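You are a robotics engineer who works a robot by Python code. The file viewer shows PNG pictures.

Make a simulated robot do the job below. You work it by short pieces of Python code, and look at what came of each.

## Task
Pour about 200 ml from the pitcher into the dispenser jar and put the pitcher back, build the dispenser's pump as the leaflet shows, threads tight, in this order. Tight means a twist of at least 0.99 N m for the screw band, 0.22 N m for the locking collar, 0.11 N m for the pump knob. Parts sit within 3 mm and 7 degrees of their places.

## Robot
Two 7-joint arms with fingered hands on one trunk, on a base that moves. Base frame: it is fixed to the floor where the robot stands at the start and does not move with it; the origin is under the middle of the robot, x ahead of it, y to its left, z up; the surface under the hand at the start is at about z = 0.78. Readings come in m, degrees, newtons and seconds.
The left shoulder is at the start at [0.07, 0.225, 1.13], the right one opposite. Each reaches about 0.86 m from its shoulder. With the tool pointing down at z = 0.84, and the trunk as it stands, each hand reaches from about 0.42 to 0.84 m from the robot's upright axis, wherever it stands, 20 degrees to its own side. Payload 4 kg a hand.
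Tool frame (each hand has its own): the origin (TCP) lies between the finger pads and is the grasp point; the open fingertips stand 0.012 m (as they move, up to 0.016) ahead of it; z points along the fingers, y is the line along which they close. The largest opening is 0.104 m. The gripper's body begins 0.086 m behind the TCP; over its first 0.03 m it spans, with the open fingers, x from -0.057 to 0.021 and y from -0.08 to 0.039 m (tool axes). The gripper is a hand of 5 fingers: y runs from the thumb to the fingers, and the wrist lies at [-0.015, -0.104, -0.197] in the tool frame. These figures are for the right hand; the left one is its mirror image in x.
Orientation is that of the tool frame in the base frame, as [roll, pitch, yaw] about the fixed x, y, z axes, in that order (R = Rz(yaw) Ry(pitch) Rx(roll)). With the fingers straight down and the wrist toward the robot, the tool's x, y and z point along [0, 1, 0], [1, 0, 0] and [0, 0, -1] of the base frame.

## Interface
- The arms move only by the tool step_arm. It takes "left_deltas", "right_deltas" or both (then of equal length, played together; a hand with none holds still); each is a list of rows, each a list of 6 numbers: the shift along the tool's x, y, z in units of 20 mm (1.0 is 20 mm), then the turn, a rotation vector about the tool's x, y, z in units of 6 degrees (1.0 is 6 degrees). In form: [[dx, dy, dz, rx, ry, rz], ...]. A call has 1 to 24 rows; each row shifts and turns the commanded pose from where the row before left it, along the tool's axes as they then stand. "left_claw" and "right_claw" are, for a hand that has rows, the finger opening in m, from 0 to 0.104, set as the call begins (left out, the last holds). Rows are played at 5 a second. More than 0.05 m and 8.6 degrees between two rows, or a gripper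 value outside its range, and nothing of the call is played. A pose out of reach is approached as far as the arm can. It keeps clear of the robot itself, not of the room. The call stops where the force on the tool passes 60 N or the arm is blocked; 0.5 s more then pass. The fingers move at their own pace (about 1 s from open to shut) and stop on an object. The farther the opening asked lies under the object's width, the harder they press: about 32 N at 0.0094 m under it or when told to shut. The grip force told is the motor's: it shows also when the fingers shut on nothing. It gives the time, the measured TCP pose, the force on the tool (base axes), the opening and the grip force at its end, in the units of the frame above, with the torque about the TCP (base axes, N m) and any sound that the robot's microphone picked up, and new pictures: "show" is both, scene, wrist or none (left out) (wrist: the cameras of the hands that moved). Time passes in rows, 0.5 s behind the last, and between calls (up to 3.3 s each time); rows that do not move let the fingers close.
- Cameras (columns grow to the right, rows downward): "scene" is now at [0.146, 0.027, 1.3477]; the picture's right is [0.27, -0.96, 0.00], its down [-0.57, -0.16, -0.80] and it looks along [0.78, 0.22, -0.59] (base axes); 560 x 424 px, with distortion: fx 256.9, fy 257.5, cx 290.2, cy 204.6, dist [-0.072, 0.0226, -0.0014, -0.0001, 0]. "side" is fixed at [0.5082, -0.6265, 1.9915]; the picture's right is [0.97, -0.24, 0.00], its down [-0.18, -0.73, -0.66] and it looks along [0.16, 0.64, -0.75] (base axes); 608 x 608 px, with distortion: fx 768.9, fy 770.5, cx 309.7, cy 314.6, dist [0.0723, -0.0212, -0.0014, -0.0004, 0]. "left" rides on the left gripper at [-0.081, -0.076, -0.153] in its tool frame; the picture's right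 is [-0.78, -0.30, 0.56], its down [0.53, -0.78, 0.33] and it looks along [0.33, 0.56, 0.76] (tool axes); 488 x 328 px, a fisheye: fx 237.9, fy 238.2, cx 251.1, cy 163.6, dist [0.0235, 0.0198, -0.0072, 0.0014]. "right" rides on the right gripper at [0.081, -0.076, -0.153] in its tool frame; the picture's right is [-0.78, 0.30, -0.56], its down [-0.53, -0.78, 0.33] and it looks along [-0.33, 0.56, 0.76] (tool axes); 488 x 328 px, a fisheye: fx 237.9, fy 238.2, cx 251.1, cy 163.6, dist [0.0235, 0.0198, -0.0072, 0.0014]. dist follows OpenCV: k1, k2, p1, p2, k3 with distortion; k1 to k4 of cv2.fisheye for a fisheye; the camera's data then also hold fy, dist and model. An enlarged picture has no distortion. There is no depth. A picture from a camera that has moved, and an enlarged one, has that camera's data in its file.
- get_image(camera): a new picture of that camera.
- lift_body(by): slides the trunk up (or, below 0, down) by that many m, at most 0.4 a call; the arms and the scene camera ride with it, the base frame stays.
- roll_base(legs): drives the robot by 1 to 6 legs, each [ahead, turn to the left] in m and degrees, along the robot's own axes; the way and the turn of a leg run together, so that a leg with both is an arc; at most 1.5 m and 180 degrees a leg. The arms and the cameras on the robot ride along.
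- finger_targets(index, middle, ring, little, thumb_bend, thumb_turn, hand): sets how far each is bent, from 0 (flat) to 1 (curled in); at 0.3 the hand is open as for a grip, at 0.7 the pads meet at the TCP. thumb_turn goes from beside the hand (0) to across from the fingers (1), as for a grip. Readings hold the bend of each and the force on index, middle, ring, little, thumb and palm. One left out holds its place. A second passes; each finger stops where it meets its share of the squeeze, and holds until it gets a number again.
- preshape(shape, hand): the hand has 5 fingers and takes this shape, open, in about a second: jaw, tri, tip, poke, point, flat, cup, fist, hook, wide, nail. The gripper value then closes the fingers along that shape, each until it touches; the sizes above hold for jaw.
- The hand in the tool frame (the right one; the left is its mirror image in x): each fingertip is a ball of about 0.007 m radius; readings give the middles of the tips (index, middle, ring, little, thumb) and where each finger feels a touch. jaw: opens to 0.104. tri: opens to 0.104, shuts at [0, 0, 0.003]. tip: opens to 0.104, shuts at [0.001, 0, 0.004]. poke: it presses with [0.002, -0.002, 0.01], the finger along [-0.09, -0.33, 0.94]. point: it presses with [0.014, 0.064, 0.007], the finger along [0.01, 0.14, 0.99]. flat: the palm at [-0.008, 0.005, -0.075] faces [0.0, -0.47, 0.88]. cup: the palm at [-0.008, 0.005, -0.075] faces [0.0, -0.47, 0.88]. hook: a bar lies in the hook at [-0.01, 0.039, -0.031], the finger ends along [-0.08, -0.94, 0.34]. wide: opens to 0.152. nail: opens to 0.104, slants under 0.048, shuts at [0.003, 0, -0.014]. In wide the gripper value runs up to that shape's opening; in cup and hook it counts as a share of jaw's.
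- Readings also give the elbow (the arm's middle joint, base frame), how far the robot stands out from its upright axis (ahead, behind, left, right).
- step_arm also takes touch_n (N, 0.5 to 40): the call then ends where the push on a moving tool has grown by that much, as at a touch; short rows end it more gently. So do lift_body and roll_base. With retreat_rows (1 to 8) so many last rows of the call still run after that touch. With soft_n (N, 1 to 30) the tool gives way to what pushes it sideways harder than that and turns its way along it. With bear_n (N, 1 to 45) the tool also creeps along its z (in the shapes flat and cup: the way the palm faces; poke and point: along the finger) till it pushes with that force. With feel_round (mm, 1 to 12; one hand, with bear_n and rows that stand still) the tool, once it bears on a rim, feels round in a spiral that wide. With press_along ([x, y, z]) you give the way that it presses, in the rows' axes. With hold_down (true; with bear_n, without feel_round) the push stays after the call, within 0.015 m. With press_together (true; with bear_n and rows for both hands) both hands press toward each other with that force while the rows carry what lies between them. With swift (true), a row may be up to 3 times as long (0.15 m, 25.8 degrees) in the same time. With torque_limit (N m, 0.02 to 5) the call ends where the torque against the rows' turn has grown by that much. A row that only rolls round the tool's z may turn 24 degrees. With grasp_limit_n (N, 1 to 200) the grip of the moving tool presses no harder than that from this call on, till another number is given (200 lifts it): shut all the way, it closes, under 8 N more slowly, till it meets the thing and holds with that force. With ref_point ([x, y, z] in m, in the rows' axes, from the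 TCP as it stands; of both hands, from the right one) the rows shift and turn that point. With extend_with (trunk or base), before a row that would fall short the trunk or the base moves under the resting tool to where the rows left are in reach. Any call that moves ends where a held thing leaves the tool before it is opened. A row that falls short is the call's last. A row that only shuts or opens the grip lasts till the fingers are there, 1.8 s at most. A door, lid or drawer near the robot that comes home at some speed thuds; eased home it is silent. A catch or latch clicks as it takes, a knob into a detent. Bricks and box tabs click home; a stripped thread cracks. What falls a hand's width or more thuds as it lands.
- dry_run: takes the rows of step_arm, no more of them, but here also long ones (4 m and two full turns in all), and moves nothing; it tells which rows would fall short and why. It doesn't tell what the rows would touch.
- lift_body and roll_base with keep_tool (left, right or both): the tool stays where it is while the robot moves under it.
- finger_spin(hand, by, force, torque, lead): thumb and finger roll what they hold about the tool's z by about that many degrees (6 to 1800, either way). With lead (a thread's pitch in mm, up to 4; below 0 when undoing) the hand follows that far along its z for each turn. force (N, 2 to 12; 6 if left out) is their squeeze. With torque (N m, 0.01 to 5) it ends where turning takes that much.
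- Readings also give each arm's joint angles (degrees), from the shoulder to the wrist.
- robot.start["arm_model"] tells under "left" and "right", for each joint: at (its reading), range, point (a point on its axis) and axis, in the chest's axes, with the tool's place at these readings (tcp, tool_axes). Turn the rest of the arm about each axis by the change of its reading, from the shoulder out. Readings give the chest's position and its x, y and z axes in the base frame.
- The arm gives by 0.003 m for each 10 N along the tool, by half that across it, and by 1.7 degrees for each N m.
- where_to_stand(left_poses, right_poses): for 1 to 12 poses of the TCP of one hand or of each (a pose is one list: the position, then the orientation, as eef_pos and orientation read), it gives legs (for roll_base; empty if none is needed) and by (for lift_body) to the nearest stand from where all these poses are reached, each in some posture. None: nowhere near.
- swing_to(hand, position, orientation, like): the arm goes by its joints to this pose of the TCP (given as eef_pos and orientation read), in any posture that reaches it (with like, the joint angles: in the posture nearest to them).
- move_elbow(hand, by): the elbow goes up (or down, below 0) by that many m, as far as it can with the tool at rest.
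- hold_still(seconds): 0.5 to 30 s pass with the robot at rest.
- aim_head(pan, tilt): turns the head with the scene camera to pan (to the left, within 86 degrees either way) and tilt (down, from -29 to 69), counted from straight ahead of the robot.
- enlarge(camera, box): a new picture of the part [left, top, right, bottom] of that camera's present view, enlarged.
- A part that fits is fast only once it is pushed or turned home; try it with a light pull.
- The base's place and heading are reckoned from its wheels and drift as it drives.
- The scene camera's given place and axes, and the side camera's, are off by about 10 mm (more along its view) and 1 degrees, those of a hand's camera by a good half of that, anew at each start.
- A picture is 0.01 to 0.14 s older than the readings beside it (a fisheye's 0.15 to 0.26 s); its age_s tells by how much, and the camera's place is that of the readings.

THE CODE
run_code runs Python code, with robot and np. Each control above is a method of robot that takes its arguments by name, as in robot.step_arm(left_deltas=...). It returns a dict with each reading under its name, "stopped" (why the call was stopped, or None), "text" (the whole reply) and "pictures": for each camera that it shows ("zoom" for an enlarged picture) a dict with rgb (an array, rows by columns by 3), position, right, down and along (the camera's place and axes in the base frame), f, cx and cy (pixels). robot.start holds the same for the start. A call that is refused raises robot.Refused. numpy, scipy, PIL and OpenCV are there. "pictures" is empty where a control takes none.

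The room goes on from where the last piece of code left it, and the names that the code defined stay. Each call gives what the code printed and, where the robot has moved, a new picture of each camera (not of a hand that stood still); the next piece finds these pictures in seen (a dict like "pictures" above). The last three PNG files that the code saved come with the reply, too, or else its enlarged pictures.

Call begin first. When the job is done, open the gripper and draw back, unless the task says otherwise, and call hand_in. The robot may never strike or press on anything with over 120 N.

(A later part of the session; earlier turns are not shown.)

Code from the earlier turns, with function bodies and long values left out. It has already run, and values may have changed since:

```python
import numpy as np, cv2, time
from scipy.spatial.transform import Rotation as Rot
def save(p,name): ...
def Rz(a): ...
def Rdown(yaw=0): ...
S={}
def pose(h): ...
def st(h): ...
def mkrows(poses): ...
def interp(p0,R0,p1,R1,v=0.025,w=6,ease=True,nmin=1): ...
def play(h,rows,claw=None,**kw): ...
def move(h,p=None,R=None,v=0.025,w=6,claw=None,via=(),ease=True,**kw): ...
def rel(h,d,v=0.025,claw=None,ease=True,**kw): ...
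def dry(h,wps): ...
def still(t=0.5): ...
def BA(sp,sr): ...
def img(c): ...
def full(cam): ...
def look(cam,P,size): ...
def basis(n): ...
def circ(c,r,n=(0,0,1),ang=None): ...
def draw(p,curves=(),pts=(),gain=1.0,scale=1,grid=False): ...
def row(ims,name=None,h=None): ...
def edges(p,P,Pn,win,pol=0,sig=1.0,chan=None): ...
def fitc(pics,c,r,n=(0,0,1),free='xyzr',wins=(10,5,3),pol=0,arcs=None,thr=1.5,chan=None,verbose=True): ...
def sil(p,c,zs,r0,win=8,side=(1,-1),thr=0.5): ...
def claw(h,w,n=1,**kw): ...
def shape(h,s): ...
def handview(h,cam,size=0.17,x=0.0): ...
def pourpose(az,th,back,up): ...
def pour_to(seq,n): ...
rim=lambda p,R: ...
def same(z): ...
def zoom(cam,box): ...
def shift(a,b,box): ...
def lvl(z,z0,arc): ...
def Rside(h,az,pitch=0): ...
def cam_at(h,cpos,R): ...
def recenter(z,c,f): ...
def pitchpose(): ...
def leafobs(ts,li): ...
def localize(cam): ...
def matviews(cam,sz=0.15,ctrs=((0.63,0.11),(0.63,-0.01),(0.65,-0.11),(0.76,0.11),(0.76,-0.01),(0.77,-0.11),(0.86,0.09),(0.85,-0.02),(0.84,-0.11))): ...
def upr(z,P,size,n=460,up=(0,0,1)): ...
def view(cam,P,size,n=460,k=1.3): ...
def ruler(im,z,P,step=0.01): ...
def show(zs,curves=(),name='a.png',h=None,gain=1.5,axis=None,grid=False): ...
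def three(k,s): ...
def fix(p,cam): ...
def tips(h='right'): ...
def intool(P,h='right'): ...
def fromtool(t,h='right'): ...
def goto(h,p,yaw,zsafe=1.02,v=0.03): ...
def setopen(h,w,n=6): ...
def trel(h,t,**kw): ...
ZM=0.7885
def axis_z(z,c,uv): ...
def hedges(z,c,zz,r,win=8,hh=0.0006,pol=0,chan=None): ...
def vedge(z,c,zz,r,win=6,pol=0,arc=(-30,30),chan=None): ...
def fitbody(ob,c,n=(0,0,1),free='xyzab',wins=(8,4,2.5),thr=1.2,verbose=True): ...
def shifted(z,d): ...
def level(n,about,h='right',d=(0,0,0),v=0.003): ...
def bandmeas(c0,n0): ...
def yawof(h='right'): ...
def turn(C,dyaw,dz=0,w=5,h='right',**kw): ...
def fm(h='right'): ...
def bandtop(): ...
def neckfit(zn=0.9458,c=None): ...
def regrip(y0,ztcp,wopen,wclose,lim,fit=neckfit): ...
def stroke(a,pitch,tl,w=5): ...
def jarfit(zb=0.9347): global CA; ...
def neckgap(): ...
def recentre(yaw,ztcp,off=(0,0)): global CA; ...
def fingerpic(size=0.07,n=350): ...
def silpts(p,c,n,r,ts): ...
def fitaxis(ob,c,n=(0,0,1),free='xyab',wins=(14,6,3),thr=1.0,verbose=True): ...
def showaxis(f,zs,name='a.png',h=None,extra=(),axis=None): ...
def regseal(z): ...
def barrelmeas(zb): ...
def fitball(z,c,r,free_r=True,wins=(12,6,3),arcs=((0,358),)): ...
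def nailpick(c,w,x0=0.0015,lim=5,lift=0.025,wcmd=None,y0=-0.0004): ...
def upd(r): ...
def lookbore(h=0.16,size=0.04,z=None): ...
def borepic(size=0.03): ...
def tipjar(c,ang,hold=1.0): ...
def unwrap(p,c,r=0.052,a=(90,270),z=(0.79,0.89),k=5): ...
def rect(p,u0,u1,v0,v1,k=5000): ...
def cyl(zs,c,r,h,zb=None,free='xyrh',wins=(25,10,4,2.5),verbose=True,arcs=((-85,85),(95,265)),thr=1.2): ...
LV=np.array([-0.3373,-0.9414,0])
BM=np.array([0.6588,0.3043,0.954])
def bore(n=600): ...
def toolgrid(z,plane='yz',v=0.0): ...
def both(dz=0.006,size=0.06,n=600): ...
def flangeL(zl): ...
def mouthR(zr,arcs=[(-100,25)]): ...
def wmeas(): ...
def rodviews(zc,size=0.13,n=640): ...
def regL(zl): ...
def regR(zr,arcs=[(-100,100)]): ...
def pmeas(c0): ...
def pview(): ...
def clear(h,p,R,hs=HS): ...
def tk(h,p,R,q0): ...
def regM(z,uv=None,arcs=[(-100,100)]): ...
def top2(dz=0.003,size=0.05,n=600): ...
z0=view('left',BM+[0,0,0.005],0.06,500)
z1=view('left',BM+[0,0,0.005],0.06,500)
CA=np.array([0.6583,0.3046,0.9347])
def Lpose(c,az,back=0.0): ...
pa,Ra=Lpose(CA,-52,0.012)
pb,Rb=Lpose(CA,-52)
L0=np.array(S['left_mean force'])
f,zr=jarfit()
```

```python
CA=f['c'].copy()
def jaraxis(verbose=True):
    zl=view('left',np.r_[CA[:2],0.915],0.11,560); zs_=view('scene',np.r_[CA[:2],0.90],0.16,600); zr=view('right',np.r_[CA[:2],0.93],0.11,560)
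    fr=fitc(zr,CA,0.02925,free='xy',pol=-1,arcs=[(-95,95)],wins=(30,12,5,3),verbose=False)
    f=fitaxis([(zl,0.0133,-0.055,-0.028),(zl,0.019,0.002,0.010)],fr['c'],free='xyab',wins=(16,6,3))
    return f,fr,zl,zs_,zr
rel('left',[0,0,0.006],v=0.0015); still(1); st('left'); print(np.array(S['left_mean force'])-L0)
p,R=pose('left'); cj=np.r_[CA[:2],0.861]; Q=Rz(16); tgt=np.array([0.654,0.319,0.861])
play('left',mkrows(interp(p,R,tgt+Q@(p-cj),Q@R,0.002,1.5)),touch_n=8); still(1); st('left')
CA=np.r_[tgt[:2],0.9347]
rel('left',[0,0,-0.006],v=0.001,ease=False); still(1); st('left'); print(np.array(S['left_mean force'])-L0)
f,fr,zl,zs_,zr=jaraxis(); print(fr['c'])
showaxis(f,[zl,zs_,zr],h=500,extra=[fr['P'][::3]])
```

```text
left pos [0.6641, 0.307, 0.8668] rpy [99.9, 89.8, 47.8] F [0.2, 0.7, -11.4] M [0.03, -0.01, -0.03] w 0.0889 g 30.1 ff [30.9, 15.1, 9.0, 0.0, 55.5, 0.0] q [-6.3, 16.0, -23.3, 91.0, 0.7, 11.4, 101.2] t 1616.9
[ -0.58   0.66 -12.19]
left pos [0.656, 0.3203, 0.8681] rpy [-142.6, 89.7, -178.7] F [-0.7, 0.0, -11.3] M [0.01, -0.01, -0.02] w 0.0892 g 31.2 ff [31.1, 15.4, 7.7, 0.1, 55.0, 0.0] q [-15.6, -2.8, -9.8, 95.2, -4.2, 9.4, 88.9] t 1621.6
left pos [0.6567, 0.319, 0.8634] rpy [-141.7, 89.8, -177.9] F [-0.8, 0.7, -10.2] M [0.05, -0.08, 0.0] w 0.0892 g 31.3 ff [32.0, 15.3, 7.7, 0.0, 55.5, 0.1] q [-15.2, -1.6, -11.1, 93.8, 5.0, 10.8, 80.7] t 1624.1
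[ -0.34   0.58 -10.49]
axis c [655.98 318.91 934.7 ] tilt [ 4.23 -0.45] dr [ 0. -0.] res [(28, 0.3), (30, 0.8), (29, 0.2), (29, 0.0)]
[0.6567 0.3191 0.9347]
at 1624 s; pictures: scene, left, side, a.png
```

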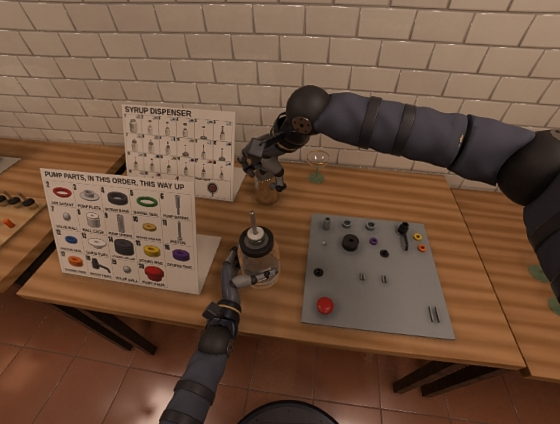

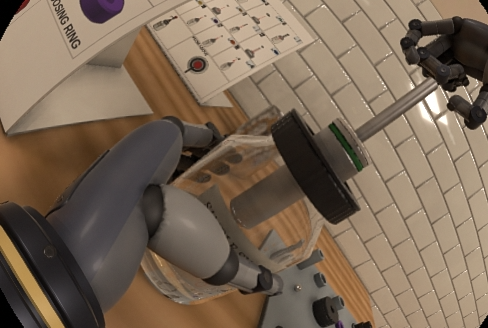

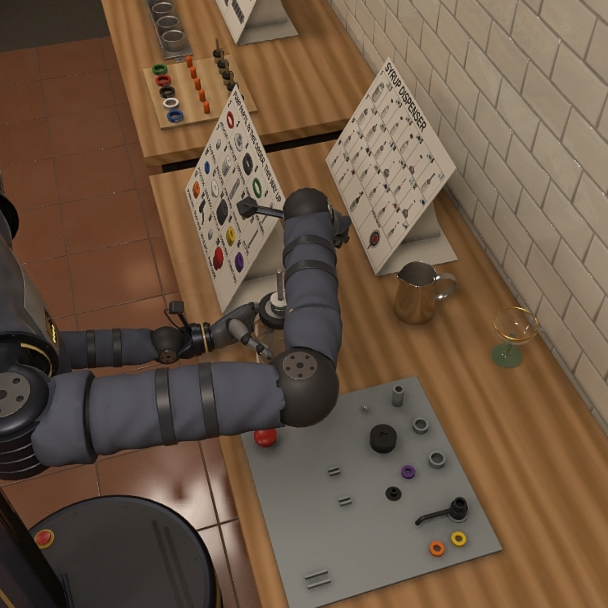

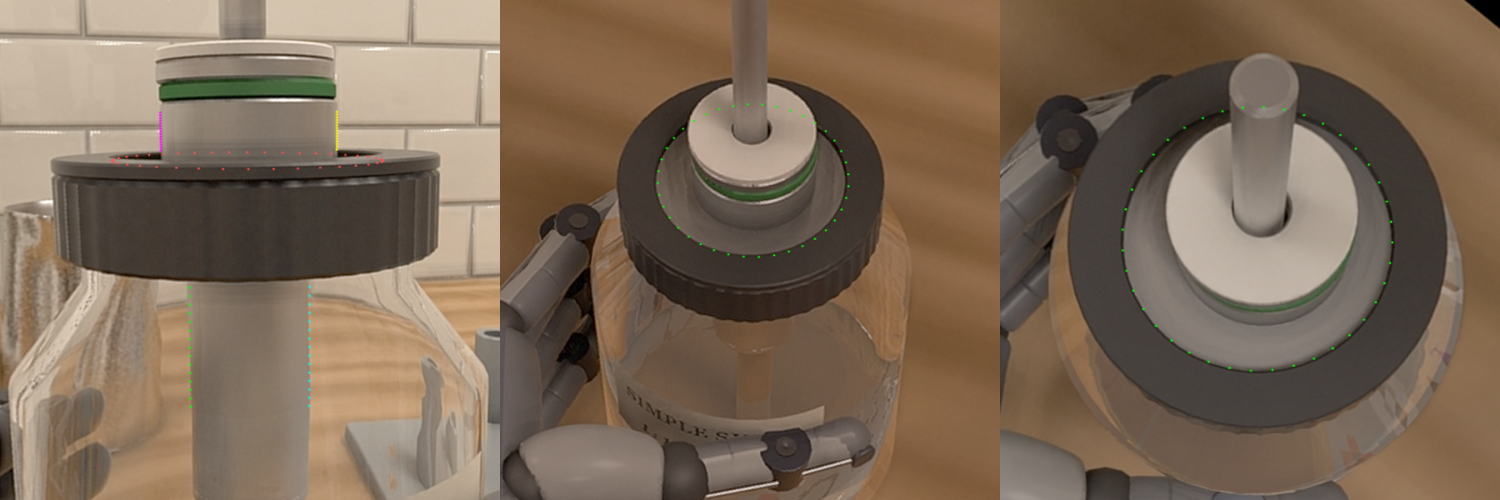

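```python
def meanM(h,n=4):
    Ms=[];Fs=[]
    for i in range(n): still(); Ms.append(S[h+'_moment']); Fs.append(S[h+'_mean force'])
    return np.mean(Fs,0),np.mean(Ms,0)
for i in range(8):
    rel('left',[0,0,-0.001]); still(); F=np.array(S['left_mean force']); print(S['left_eef_pos'],F,S['left_moment'])
    if F[2]>-0.5: break
print(meanM('left'))
f,fr,zl,zs_,zr=jaraxis(); print(fr['c'])
showaxis(f,[zl,zs_,zr],h=500,extra=[fr['P'][::3]],axis=CA)
```

```text
[0.6559, 0.319, 0.8619] [-1.73  0.14 -7.56] [0.14, -0.07, 0.06]
[0.6556, 0.3191, 0.8617] [-1.84 -0.33 -5.88] [0.1, -0.07, 0.05]
[0.6561, 0.3182, 0.8613] [-2.39 -0.65 -3.73] [0.18, -0.09, 0.07]
[0.6553, 0.3185, 0.861] [-2.64 -1.3  -2.25] [0.2, -0.12, 0.03]
[0.6555, 0.3186, 0.8609] [-3.29 -0.98 -1.5 ] [0.25, -0.11, 0.06]
[0.6553, 0.3184, 0.8605] [-3.38 -0.68  0.1 ] [0.29, -0.14, 0.08]
(array([-3.7275, -1.19  ,  0.8275]), array([ 0.2925, -0.15  ,  0.0725]))
axis c [653.5  317.44 934.7 ] tilt [ 3.38 -0.97] dr [-0.  0.] res [(26, 0.3), (29, 1.0), (29, 0.0), (30, 0.0)]
[0.6538 0.3188 0.9347]
at 1631 s; pictures: scene, side, a.png
```

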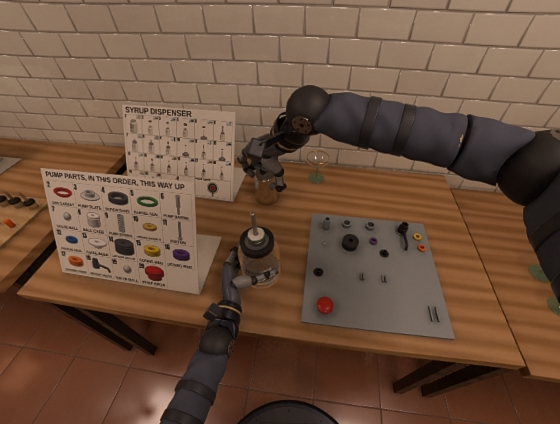

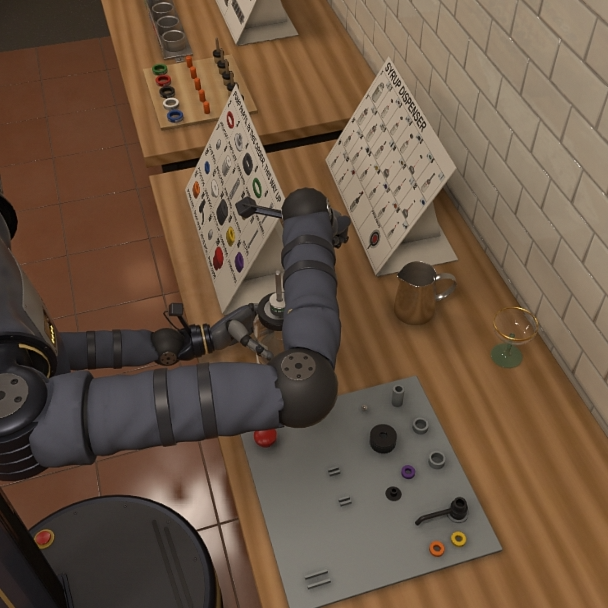

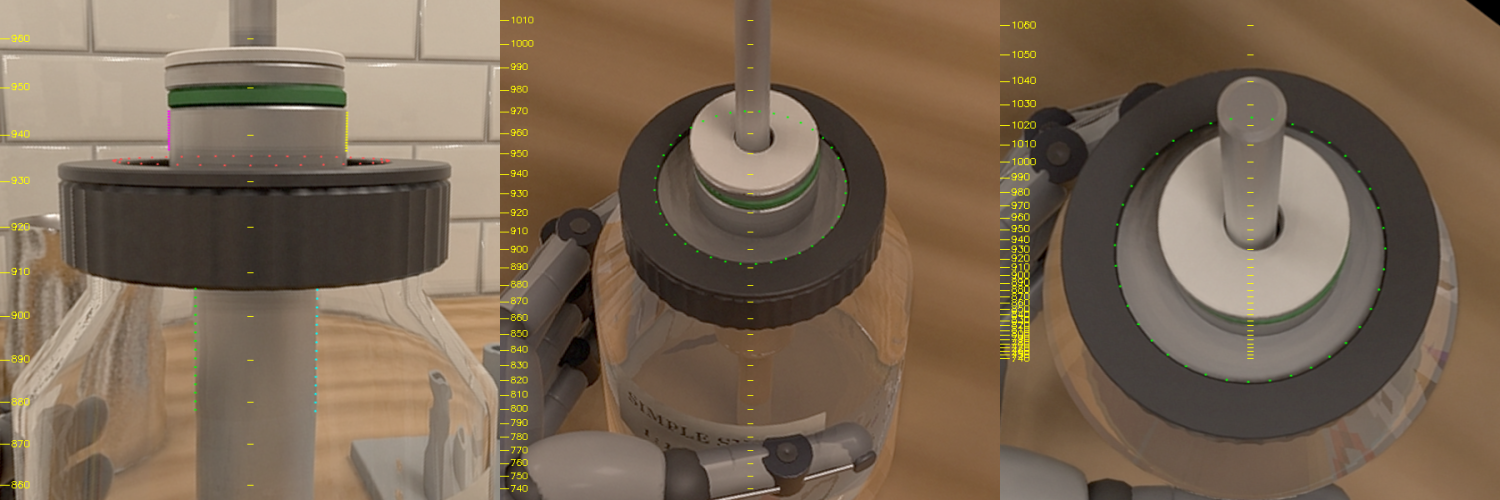

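```python
def relax(h='left',n=3,F0=(0,0,0),kf=0.00025,km=2.8):
    for i in range(n):
        F,M=meanM(h,2); F=F-np.array(F0); print('  F',np.round(F,2),'M',np.round(M,3))
        if np.linalg.norm(F)<1.0 and np.linalg.norm(M)<0.05: break
        p,R=pose(h); play(h,mkrows([(p,R),(p+kf*F,Rot.from_rotvec(np.radians(km*M)).as_matrix()@R)]))
relax(n=4,F0=(0,0,1.0)); print(meanM('left')); st('left')
CA=fr['c'].copy(); f,fr,zl,zs_,zr=jaraxis(); CA=fr['c'].copy()
fb=fitc(zr,np.r_[CA[:2],0.9565],0.019,free='xy',wins=(20,8,3),pol=-1,arcs=[(-140,-60),(60,140)]); print(CA,fb['c'])
L=look('left',np.r_[CA[:2],0.85],0.16); Sc=look('scene',np.r_[CA[:2],0.85],0.18)
save(np.vstack([unwrap(L,CA,z=(0.84,0.88)),unwrap(Sc,CA,z=(0.84,0.88))]),'b.png')
showaxis(f,[zl,zr],h=500,extra=[fr['P'][::3],fb['P'][::3]],axis=CA)
```

```text
F [-3.69 -0.88 -0.88] M [ 0.285 -0.16   0.065]
  F [-0.72 -0.28  1.5 ] M [ 0.215 -0.025  0.   ]
  F [-0.43 -0.18  1.66] M [ 0.19  -0.005 -0.005]
  F [-0.4  -0.25  0.25] M [0.1  0.05 0.01]
(array([-1.0275, -1.005 ,  0.425 ]), array([ 0.0775,  0.0575, -0.03  ]))
left pos [0.6544, 0.3174, 0.8597] rpy [112.1, 87.7, 76.0] F [-1.9, -0.7, -0.1] M [0.07, 0.09, -0.02] w 0.0894 g 31.2 ff [33.1, 15.5, 5.3, 0.0, 56.3, 0.0] q [-15.1, -1.7, -11.0, 92.7, 4.1, 12.4, 79.3] t 1639.2
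axis c [648.41 316.77 934.7 ] tilt [-3.22 -0.95] dr [ 0.01 -0.01] res [(28, 0.6), (22, 1.2), (28, 0.0), (27, 0.7)]
circle c [0.6541 0.3178 0.9565] r 19.00 tilt [0. 0.] inl 77/82 med 0.40
[0.6532 0.3182 0.9347] [0.6541 0.3178 0.9565]
at 1639 s; pictures: scene, side, b.png, a.png
```

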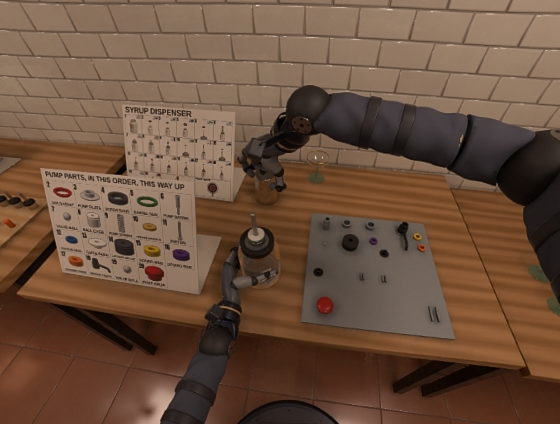

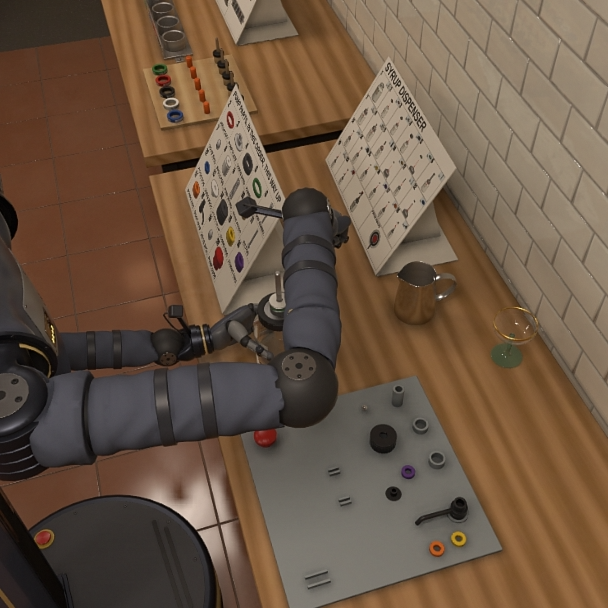

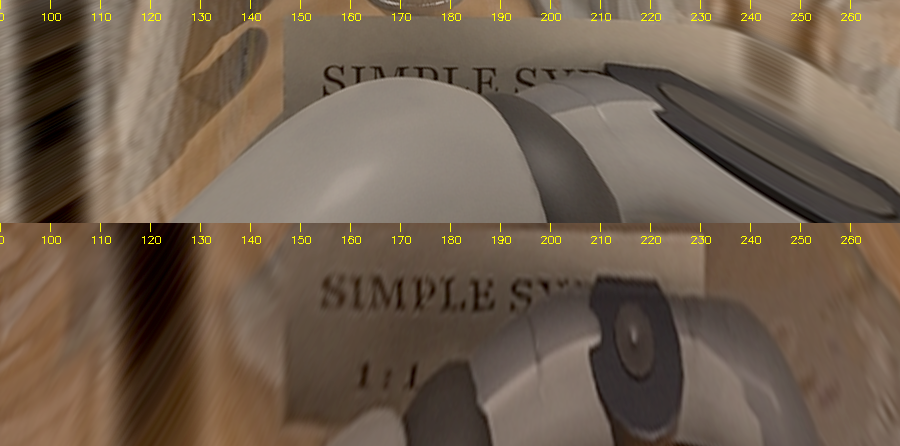

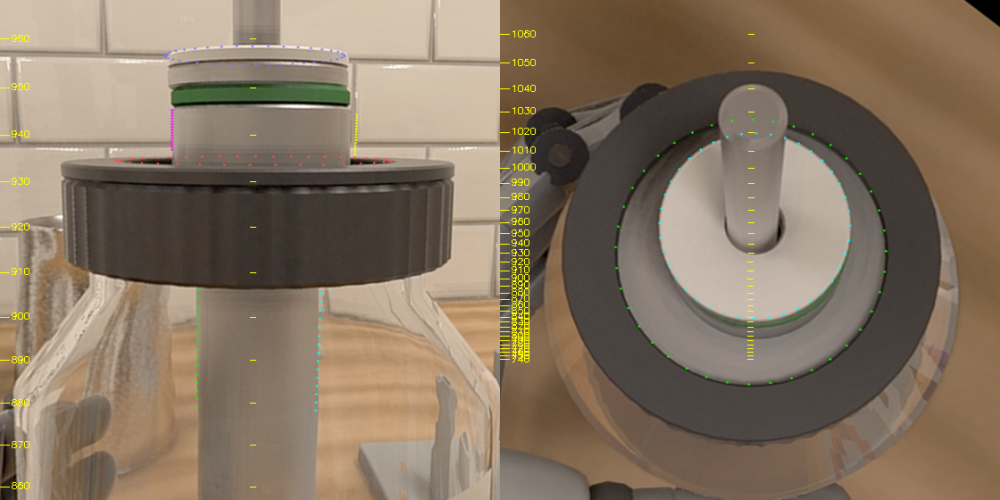

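```python
BM=np.array([0.6541,0.3178,0.954]); SE=np.r_[BM[:2],0.9502]; RT=np.r_[BM[:2],1.0275]
cC=np.array([0.7908,0.0802,ZM])
goto('right',[cC[0],cC[1],0.90],62,zsafe=1.05); shape('right','tri'); claw('right',0.068,6,grasp_limit_n=12)
rel('right',[0,0,-0.06],v=0.01); still(); st('right'); print(tips().tolist())
z=view('right',cC+[0,0,0.012],0.09,560); f=fitc(z,cC+[0,0,0.0237],0.0243,free='xyr',arcs=[(90,270)],wins=(20,8,3)); fh=fitc(z,f['c'],0.0063,free='xyr',wins=(14,6,3)); print(intool(f['c']),intool(fh['c']))
show([z],[f['P'][::2],fh['P'][::4]])
```

```text
right pos [0.7919, 0.0798, 0.8389] rpy [-179.9, 0.0, 152.0] F [-0.2, 0.1, 0.4] M [0.02, -0.02, -0.01] w 0.0689 g 0.0 ff [0.0, 0.0, 0.0, 0.1, 0.0, 0.0] q [65.3, 41.9, -88.7, 76.9, 89.9, -36.1, -23.9] t 1648.8
[[0.0084, 0.0406, 0.0042], [-0.0082, 0.0419, 0.0038], [-0.0248, -0.0072, -0.0554], [-0.036, -0.0084, -0.0624], [0.0002, -0.0424, 0.0031]]
circle c [0.7896 0.0811 0.8122] r 24.03 tilt [0. 0.] inl 89/91 med 0.24
circle c [0.7898 0.0812 0.8122] r 6.19 tilt [0. 0.] inl 116/138 med 0.21
[0.0026 0.0001 0.0267] [0.0025 0.0003 0.0267]
at 1649 s; pictures: scene, right, side, a.png
```

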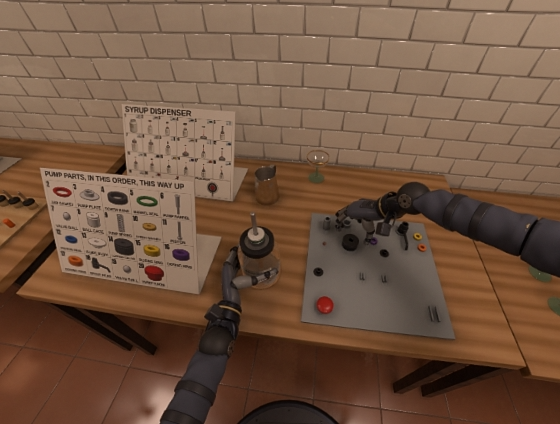

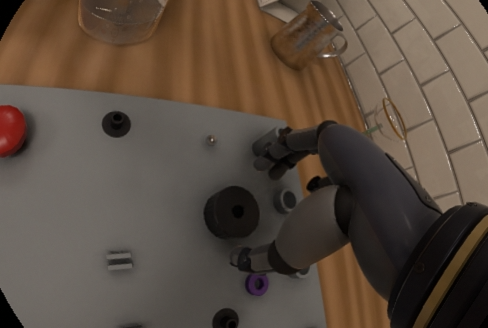

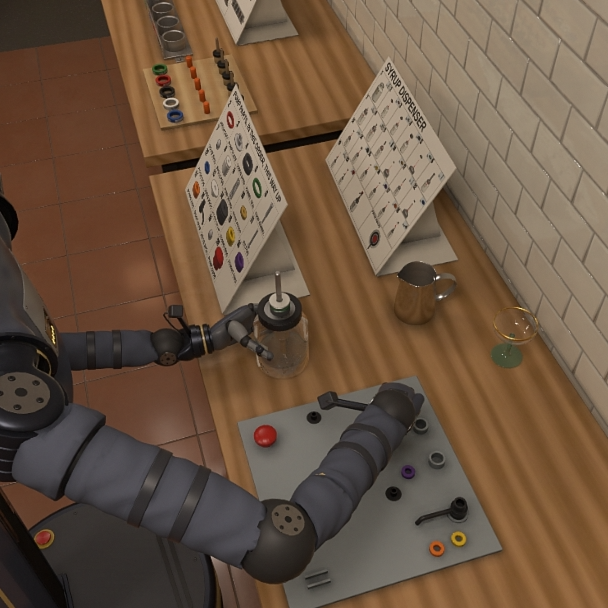

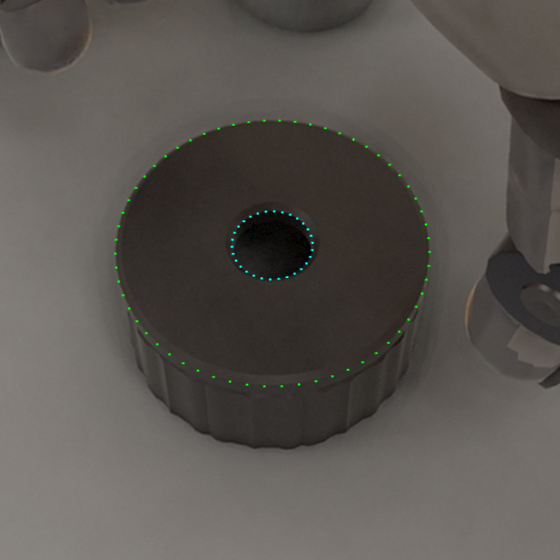

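```python
trel('right',[0.0023,0.0,0]); rel('right',[0,0,-0.032],v=0.005,touch_n=2); still(); zg=pose('right')[0][2]
claw('right',0.03,9,grasp_limit_n=12); st('right'); print(S['right_touch'])
rel('right',[0,0,0.02],v=0.004); still(); st('right'); print(S['right_touch'],tips()[[0,1,4]].tolist())
T=np.array([0,0,zg-ZM]); ct=fromtool([0,0,zg-ZM-0.0237])
z=view('right',ct,0.08,560); f=fitc(z,ct,0.024,free='xy',arcs=[(-90,-10),(150,200)],wins=(20,8,3)); fh=fitc(z,f['c'],0.0062,free='xy',wins=(14,6,3)); print(intool(f['c']),intool(fh['c']))
show([z,view('side',ct,0.1,560)],[f['P'][::2],fh['P'][::4]])
```

```text
right pos [0.7898, 0.0812, 0.807] rpy [-179.9, 0.0, 152.0] F [0.8, 0.2, -0.4] M [0.0, 0.01, -0.01] w 0.0395 g 12.3 ff [6.4, 5.5, 0.0, 0.1, 11.6, 0.0] q [61.8, 39.7, -88.1, 73.0, 90.4, -33.8, -27.0] t 1654.5
[[0.0092, 0.0227, 0.0042], [-0.0074, 0.0214, 0.0033], None, None, [0.0016, -0.0247, 0.0029]]
right pos [0.7901, 0.0816, 0.8265] rpy [-179.9, 0.0, 152.0] F [-0.9, 0.5, -0.5] M [-0.02, 0.04, -0.02] w 0.0395 g 12.0 ff [6.4, 5.5, 0.1, 0.0, 11.5, 0.1] q [64.4, 41.2, -89.3, 75.8, 90.0, -34.7, -24.5] t 1657.0
[[0.0078, 0.0221, 0.0041], [-0.0081, 0.0207, 0.0038], None, None, [0.0007, -0.0246, 0.0032]] [[0.0087, 0.0263, 0.0041], [-0.0088, 0.0262, 0.0044], [0.0002, -0.0304, 0.0031]]
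circle c [0.7889 0.0812 0.8317] r 24.00 tilt [0. 0.] inl 60/60 med 0.28
circle c [0.7889 0.0812 0.8317] r 6.20 tilt [0. 0.] inl 170/173 med 0.27
[ 0.0009 -0.0009 -0.0052] [ 0.0008 -0.0009 -0.0052]
at 1657 s; pictures: scene, right, side, a.png
```

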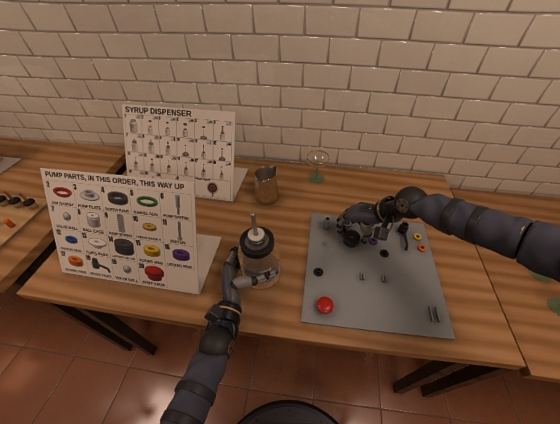

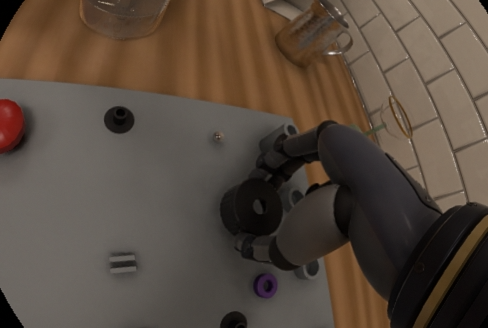

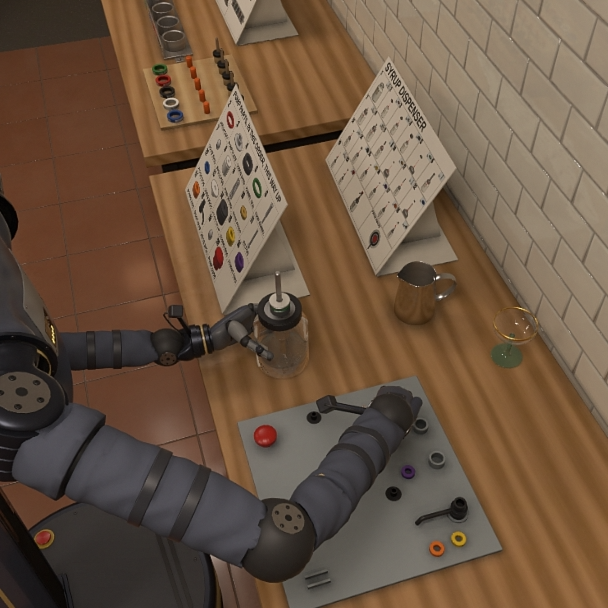

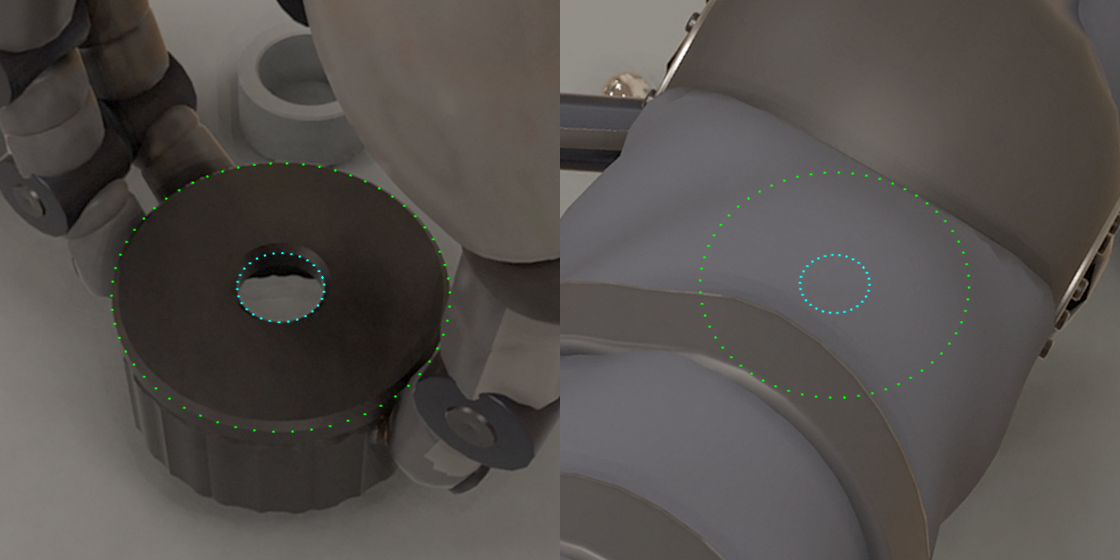

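```python
T=np.array([0.0008,-0.0009,0.0185]); R=Rdown(85)
goto('right',RT+[0,0,0.006]-R@T,85,zsafe=1.065,v=0.025); still(); st('right'); print(S['right_touch'])
zl,zr=top2(0.016,0.09,640); cb=fromtool(T)
f=fitbody([(zl,0.0238,0.0237,[(-60,60)],0),(zl,0.0232,0.0,[(120,160),(200,240)],0),(zr,0.024,0.0237,[(-90,-10),(150,200)],0),(zr,0.0062,0.0237,[(0,358)],0)],cb,wins=(16,6,3))
fa=fitaxis([(zl,0.005,-0.025,-0.003),(zr,0.005,-0.03,-0.018)],RT,free='xy',wins=(20,8,3))
row([draw(z,f['P']+fa['P'](z),gain=1.6) for z in (zl,zr)],'a.png')
```

```text
right pos [0.6557, 0.3171, 1.0525] rpy [179.9, 0.1, 175.1] F [0.0, -0.1, -1.3] M [0.01, -0.03, -0.03] w 0.0395 g 11.9 ff [6.1, 5.4, 0.0, 0.0, 11.5, 0.0] q [87.2, 19.4, -86.3, 93.0, 88.5, -55.8, -1.8] t 1663.5
[[0.0078, 0.0219, 0.0041], [-0.0078, 0.0208, 0.0041], None, None, [0.0011, -0.025, 0.0031]]
body c [ 653.78  315.55 1035.42] tilt [0.32 0.22] res [(33, -0.0, 0.5), (20, 1.1, 1.1), (20, -1.0, 1.0), (38, 0.7, 0.7), (26, -0.1, 0.2), (169, -0.0, 0.2)]
axis c [ 655.36  317.15 1027.5 ] tilt [0. 0.] dr [-0.05 -1.16] res [(29, 0.2), (29, 0.4), (23, 0.7), (16, 0.8)]
at 1663 s; pictures: scene, right, side, a.png
```

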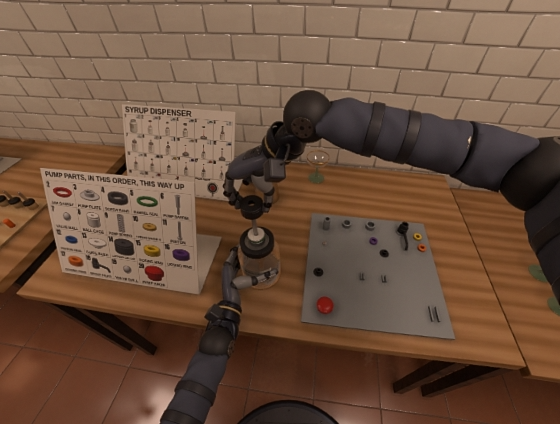

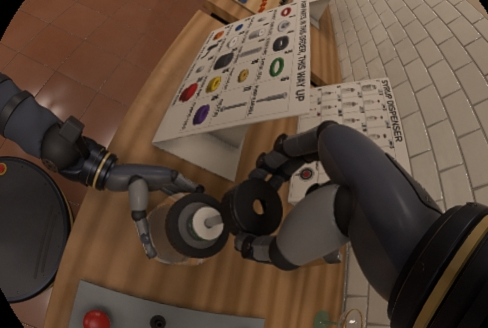

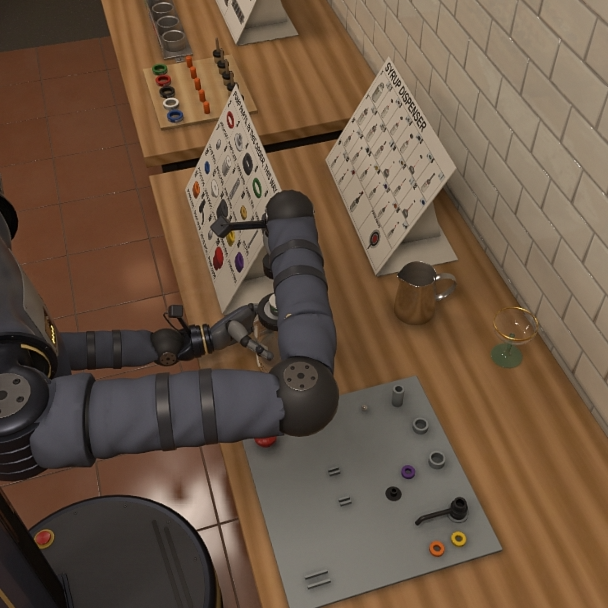

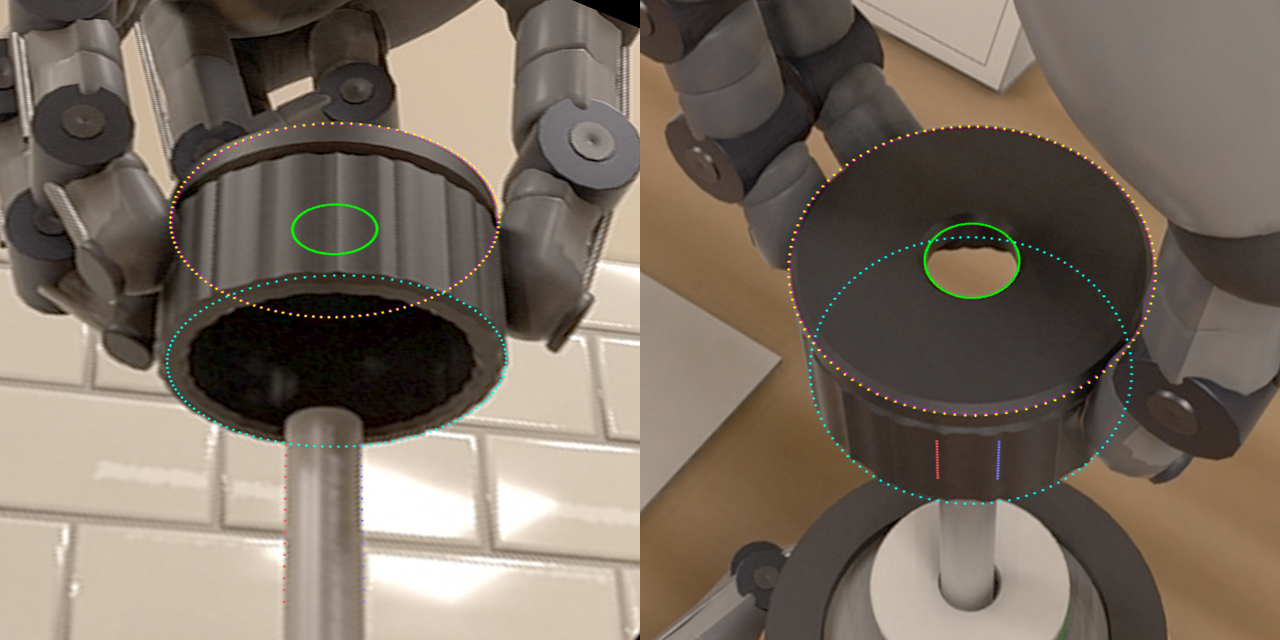

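```python
rel('right',[0.0008,0.0013,-0.005]); rel('right',[0,0,-0.018],v=0.004,touch_n=1.5); r=rel('right',[0,0,-0.014],v=0.001,ease=False,touch_n=1.5); still(); st('right'); print(S['right_mean force'])
z0=view('right',RT,0.07,450)
if not r['stopped']: r=rel('right',[0,0,0.9795-pose('right')[0][2]],v=0.0025,ease=False,touch_n=1.5)
still(); st('right'); print(S['right_mean force'])
zl=view('left',BM+[0,0,0.01],0.08,560); zr=view('right',BM+[0,0,0.012],0.1,560)
row([draw(z0,gain=1.6),ruler(draw(zl,gain=1.5,grid=True),zl,BM),draw(zr,gain=1.6,grid=True)],'a.png')
```

```text
right pos [0.6552, 0.3188, 1.017] rpy [179.9, 0.0, 175.1] F [0.5, 0.5, 0.6] M [-0.01, 0.0, -0.02] w 0.0397 g 12.8 ff [6.2, 5.3, 0.0, 0.0, 11.0, 0.0] q [83.6, 19.0, -87.9, 92.1, 85.4, -53.1, -2.4] t 1669.7
[0.23, -0.15, -0.05]
right pos [0.6551, 0.3205, 0.9795] rpy [179.9, 0.0, 175.1] F [0.2, -0.1, 0.4] M [-0.01, 0.05, 0.04] w 0.0393 g 12.1 ff [6.0, 5.3, 0.1, 0.1, 11.1, 0.0] q [80.2, 18.6, -90.3, 90.9, 82.5, -49.6, -3.1] t 1673.6
[0.14, -0.16, 0.01]
at 1674 s; pictures: scene, right, side, a.png
```

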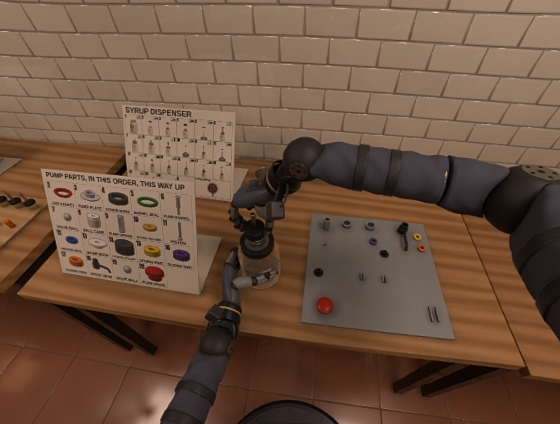

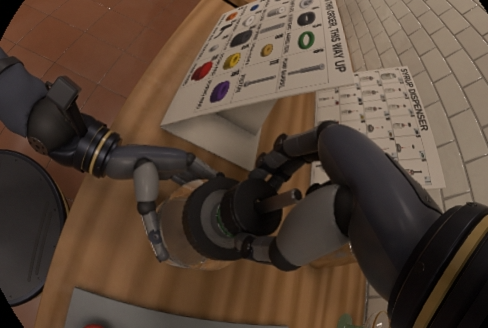

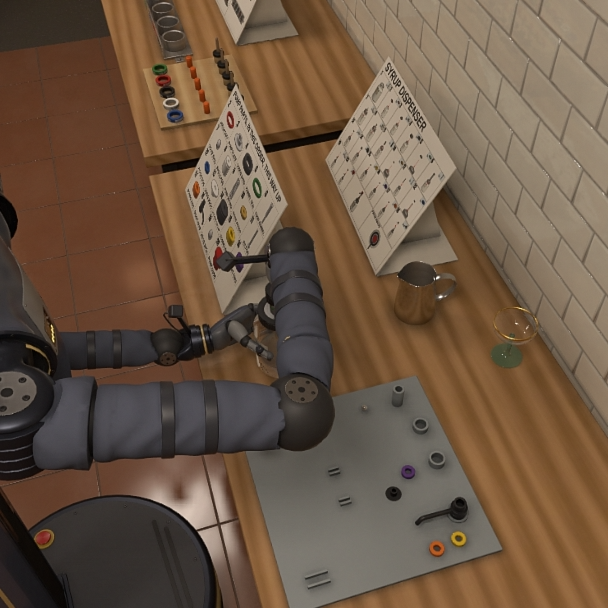

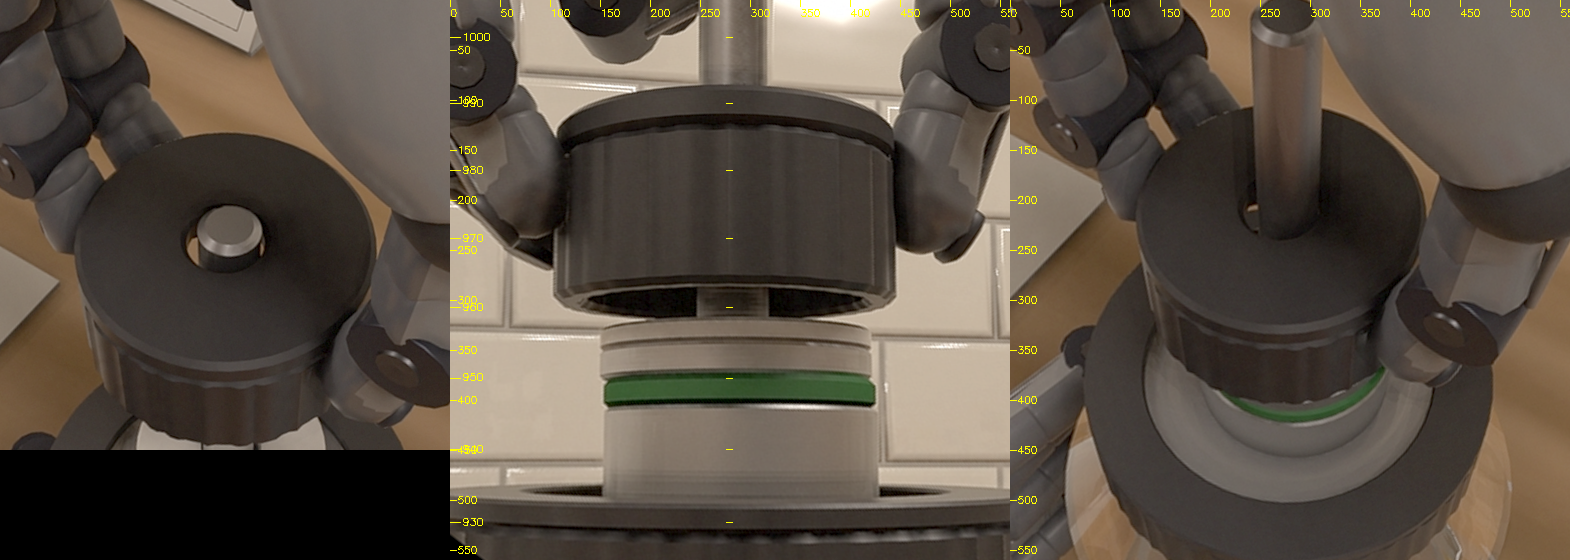

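```python
rel('right',[0.0005,-0.002,-0.001]); still()
def colmeas(show_=True):
    cb=fromtool(T); zl=view('left',BM+[0,0,0.002],0.08,560); zr=view('right',BM+[0,0,0.005],0.1,560)
    o1,r1,l=hedges(zl,BM,0.9385,0.019,win=16); o2,r2,_=hedges(zl,BM,cb[2]+0.004,0.0238,win=18)
    ft=fitc(zr,cb+[0,0,0.0237],0.024,free='xy',arcs=[(-90,-10),(200,230)],wins=(14,6,3),verbose=False); fb=fitc(zr,CA,0.02925,free='xy',pol=-1,arcs=[(-80,50)],wins=(20,8,3),verbose=False)
    print('left: collar-neck %.2f (r %.1f %.1f)'%((o2-o1)*1000,r1*1000,r2*1000),'right: collar-band',np.round((ft['c']-fb['c'])[:2]*1000,2),ft['inl'],fb['inl'])
    row([ruler(draw(zl,gain=1.5,grid=True),zl,BM),draw(zr,[ft['P'][::2],fb['P'][::2]],gain=1.6,grid=True)],'a.png')
colmeas()
```

```text
left: collar-neck -0.11 (r 19.4 24.1) right: collar-band [ 0.31 -0.92] 46 63
at 1675 s; pictures: scene, side, a.png
```

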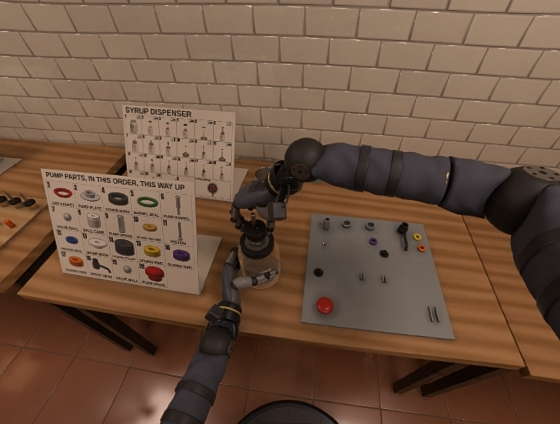

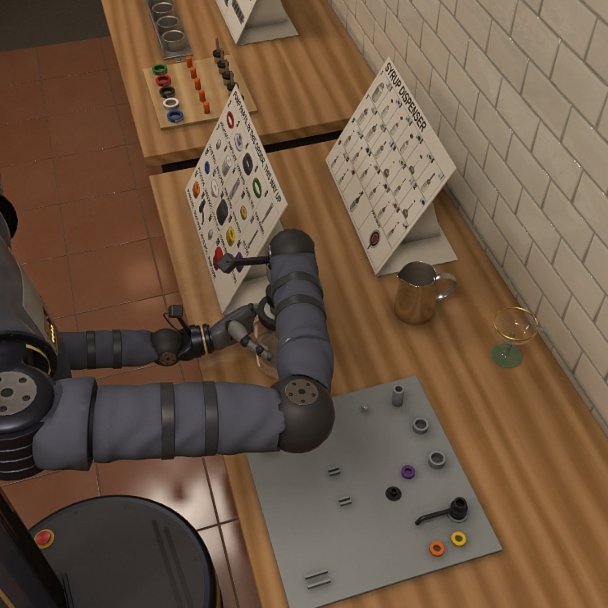

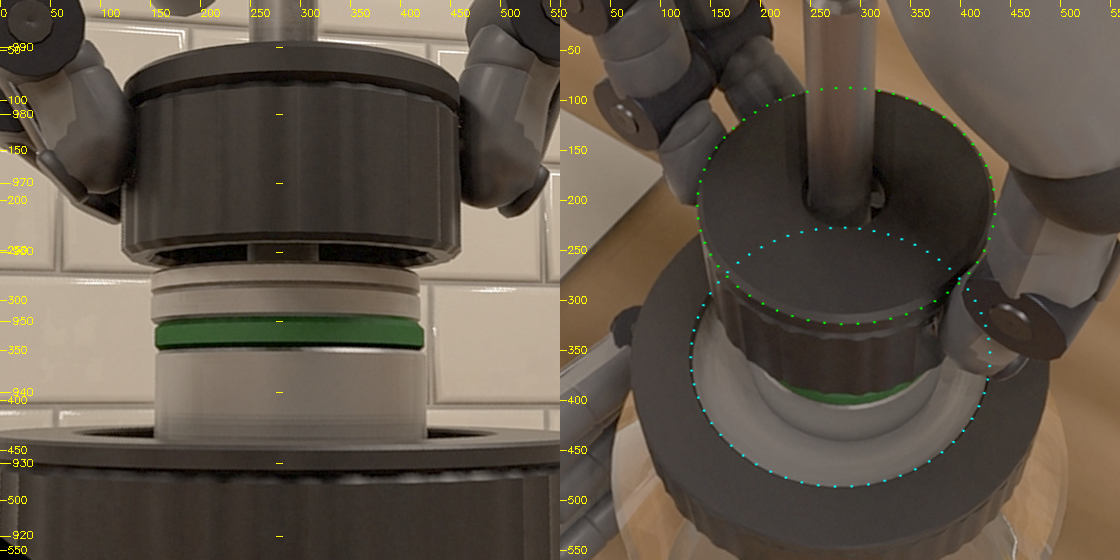

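```python
rel('right',[0.0004,0.0002,0]); r=rel('right',[0,0,-0.023],v=0.001,ease=False,touch_n=2); still(); fm(); print(S['right_mean force'],S['heard'])
zl=view('left',BM+[0,0,0.002],0.08,560); zr=view('right',BM+[0,0,0.005],0.1,560)
row([ruler(draw(zl,gain=1.5,grid=True),zl,BM),draw(zr,gain=1.6,grid=True)],'a.png')
```

```text
STOPPED: stopped in row 15 (right hand): the force on the tool changed by as much as was asked; the commanded pose now lies on the row's line, as far along as the tool got
r yaw 85.0 z 0.9661 F [-1.0, 1.7, 1.8] M [0.03, -0.03, 0.01] g 8.3 ff [5.1, 3.4, 0.1, 0.0, 6.9, 0.0] | L F [0.2, -0.8, -5.3] M [-0.06, -0.05, 0.01]
[-0.91, 0.73, 0.63] None
at 1679 s; pictures: scene, right, side, a.png
```

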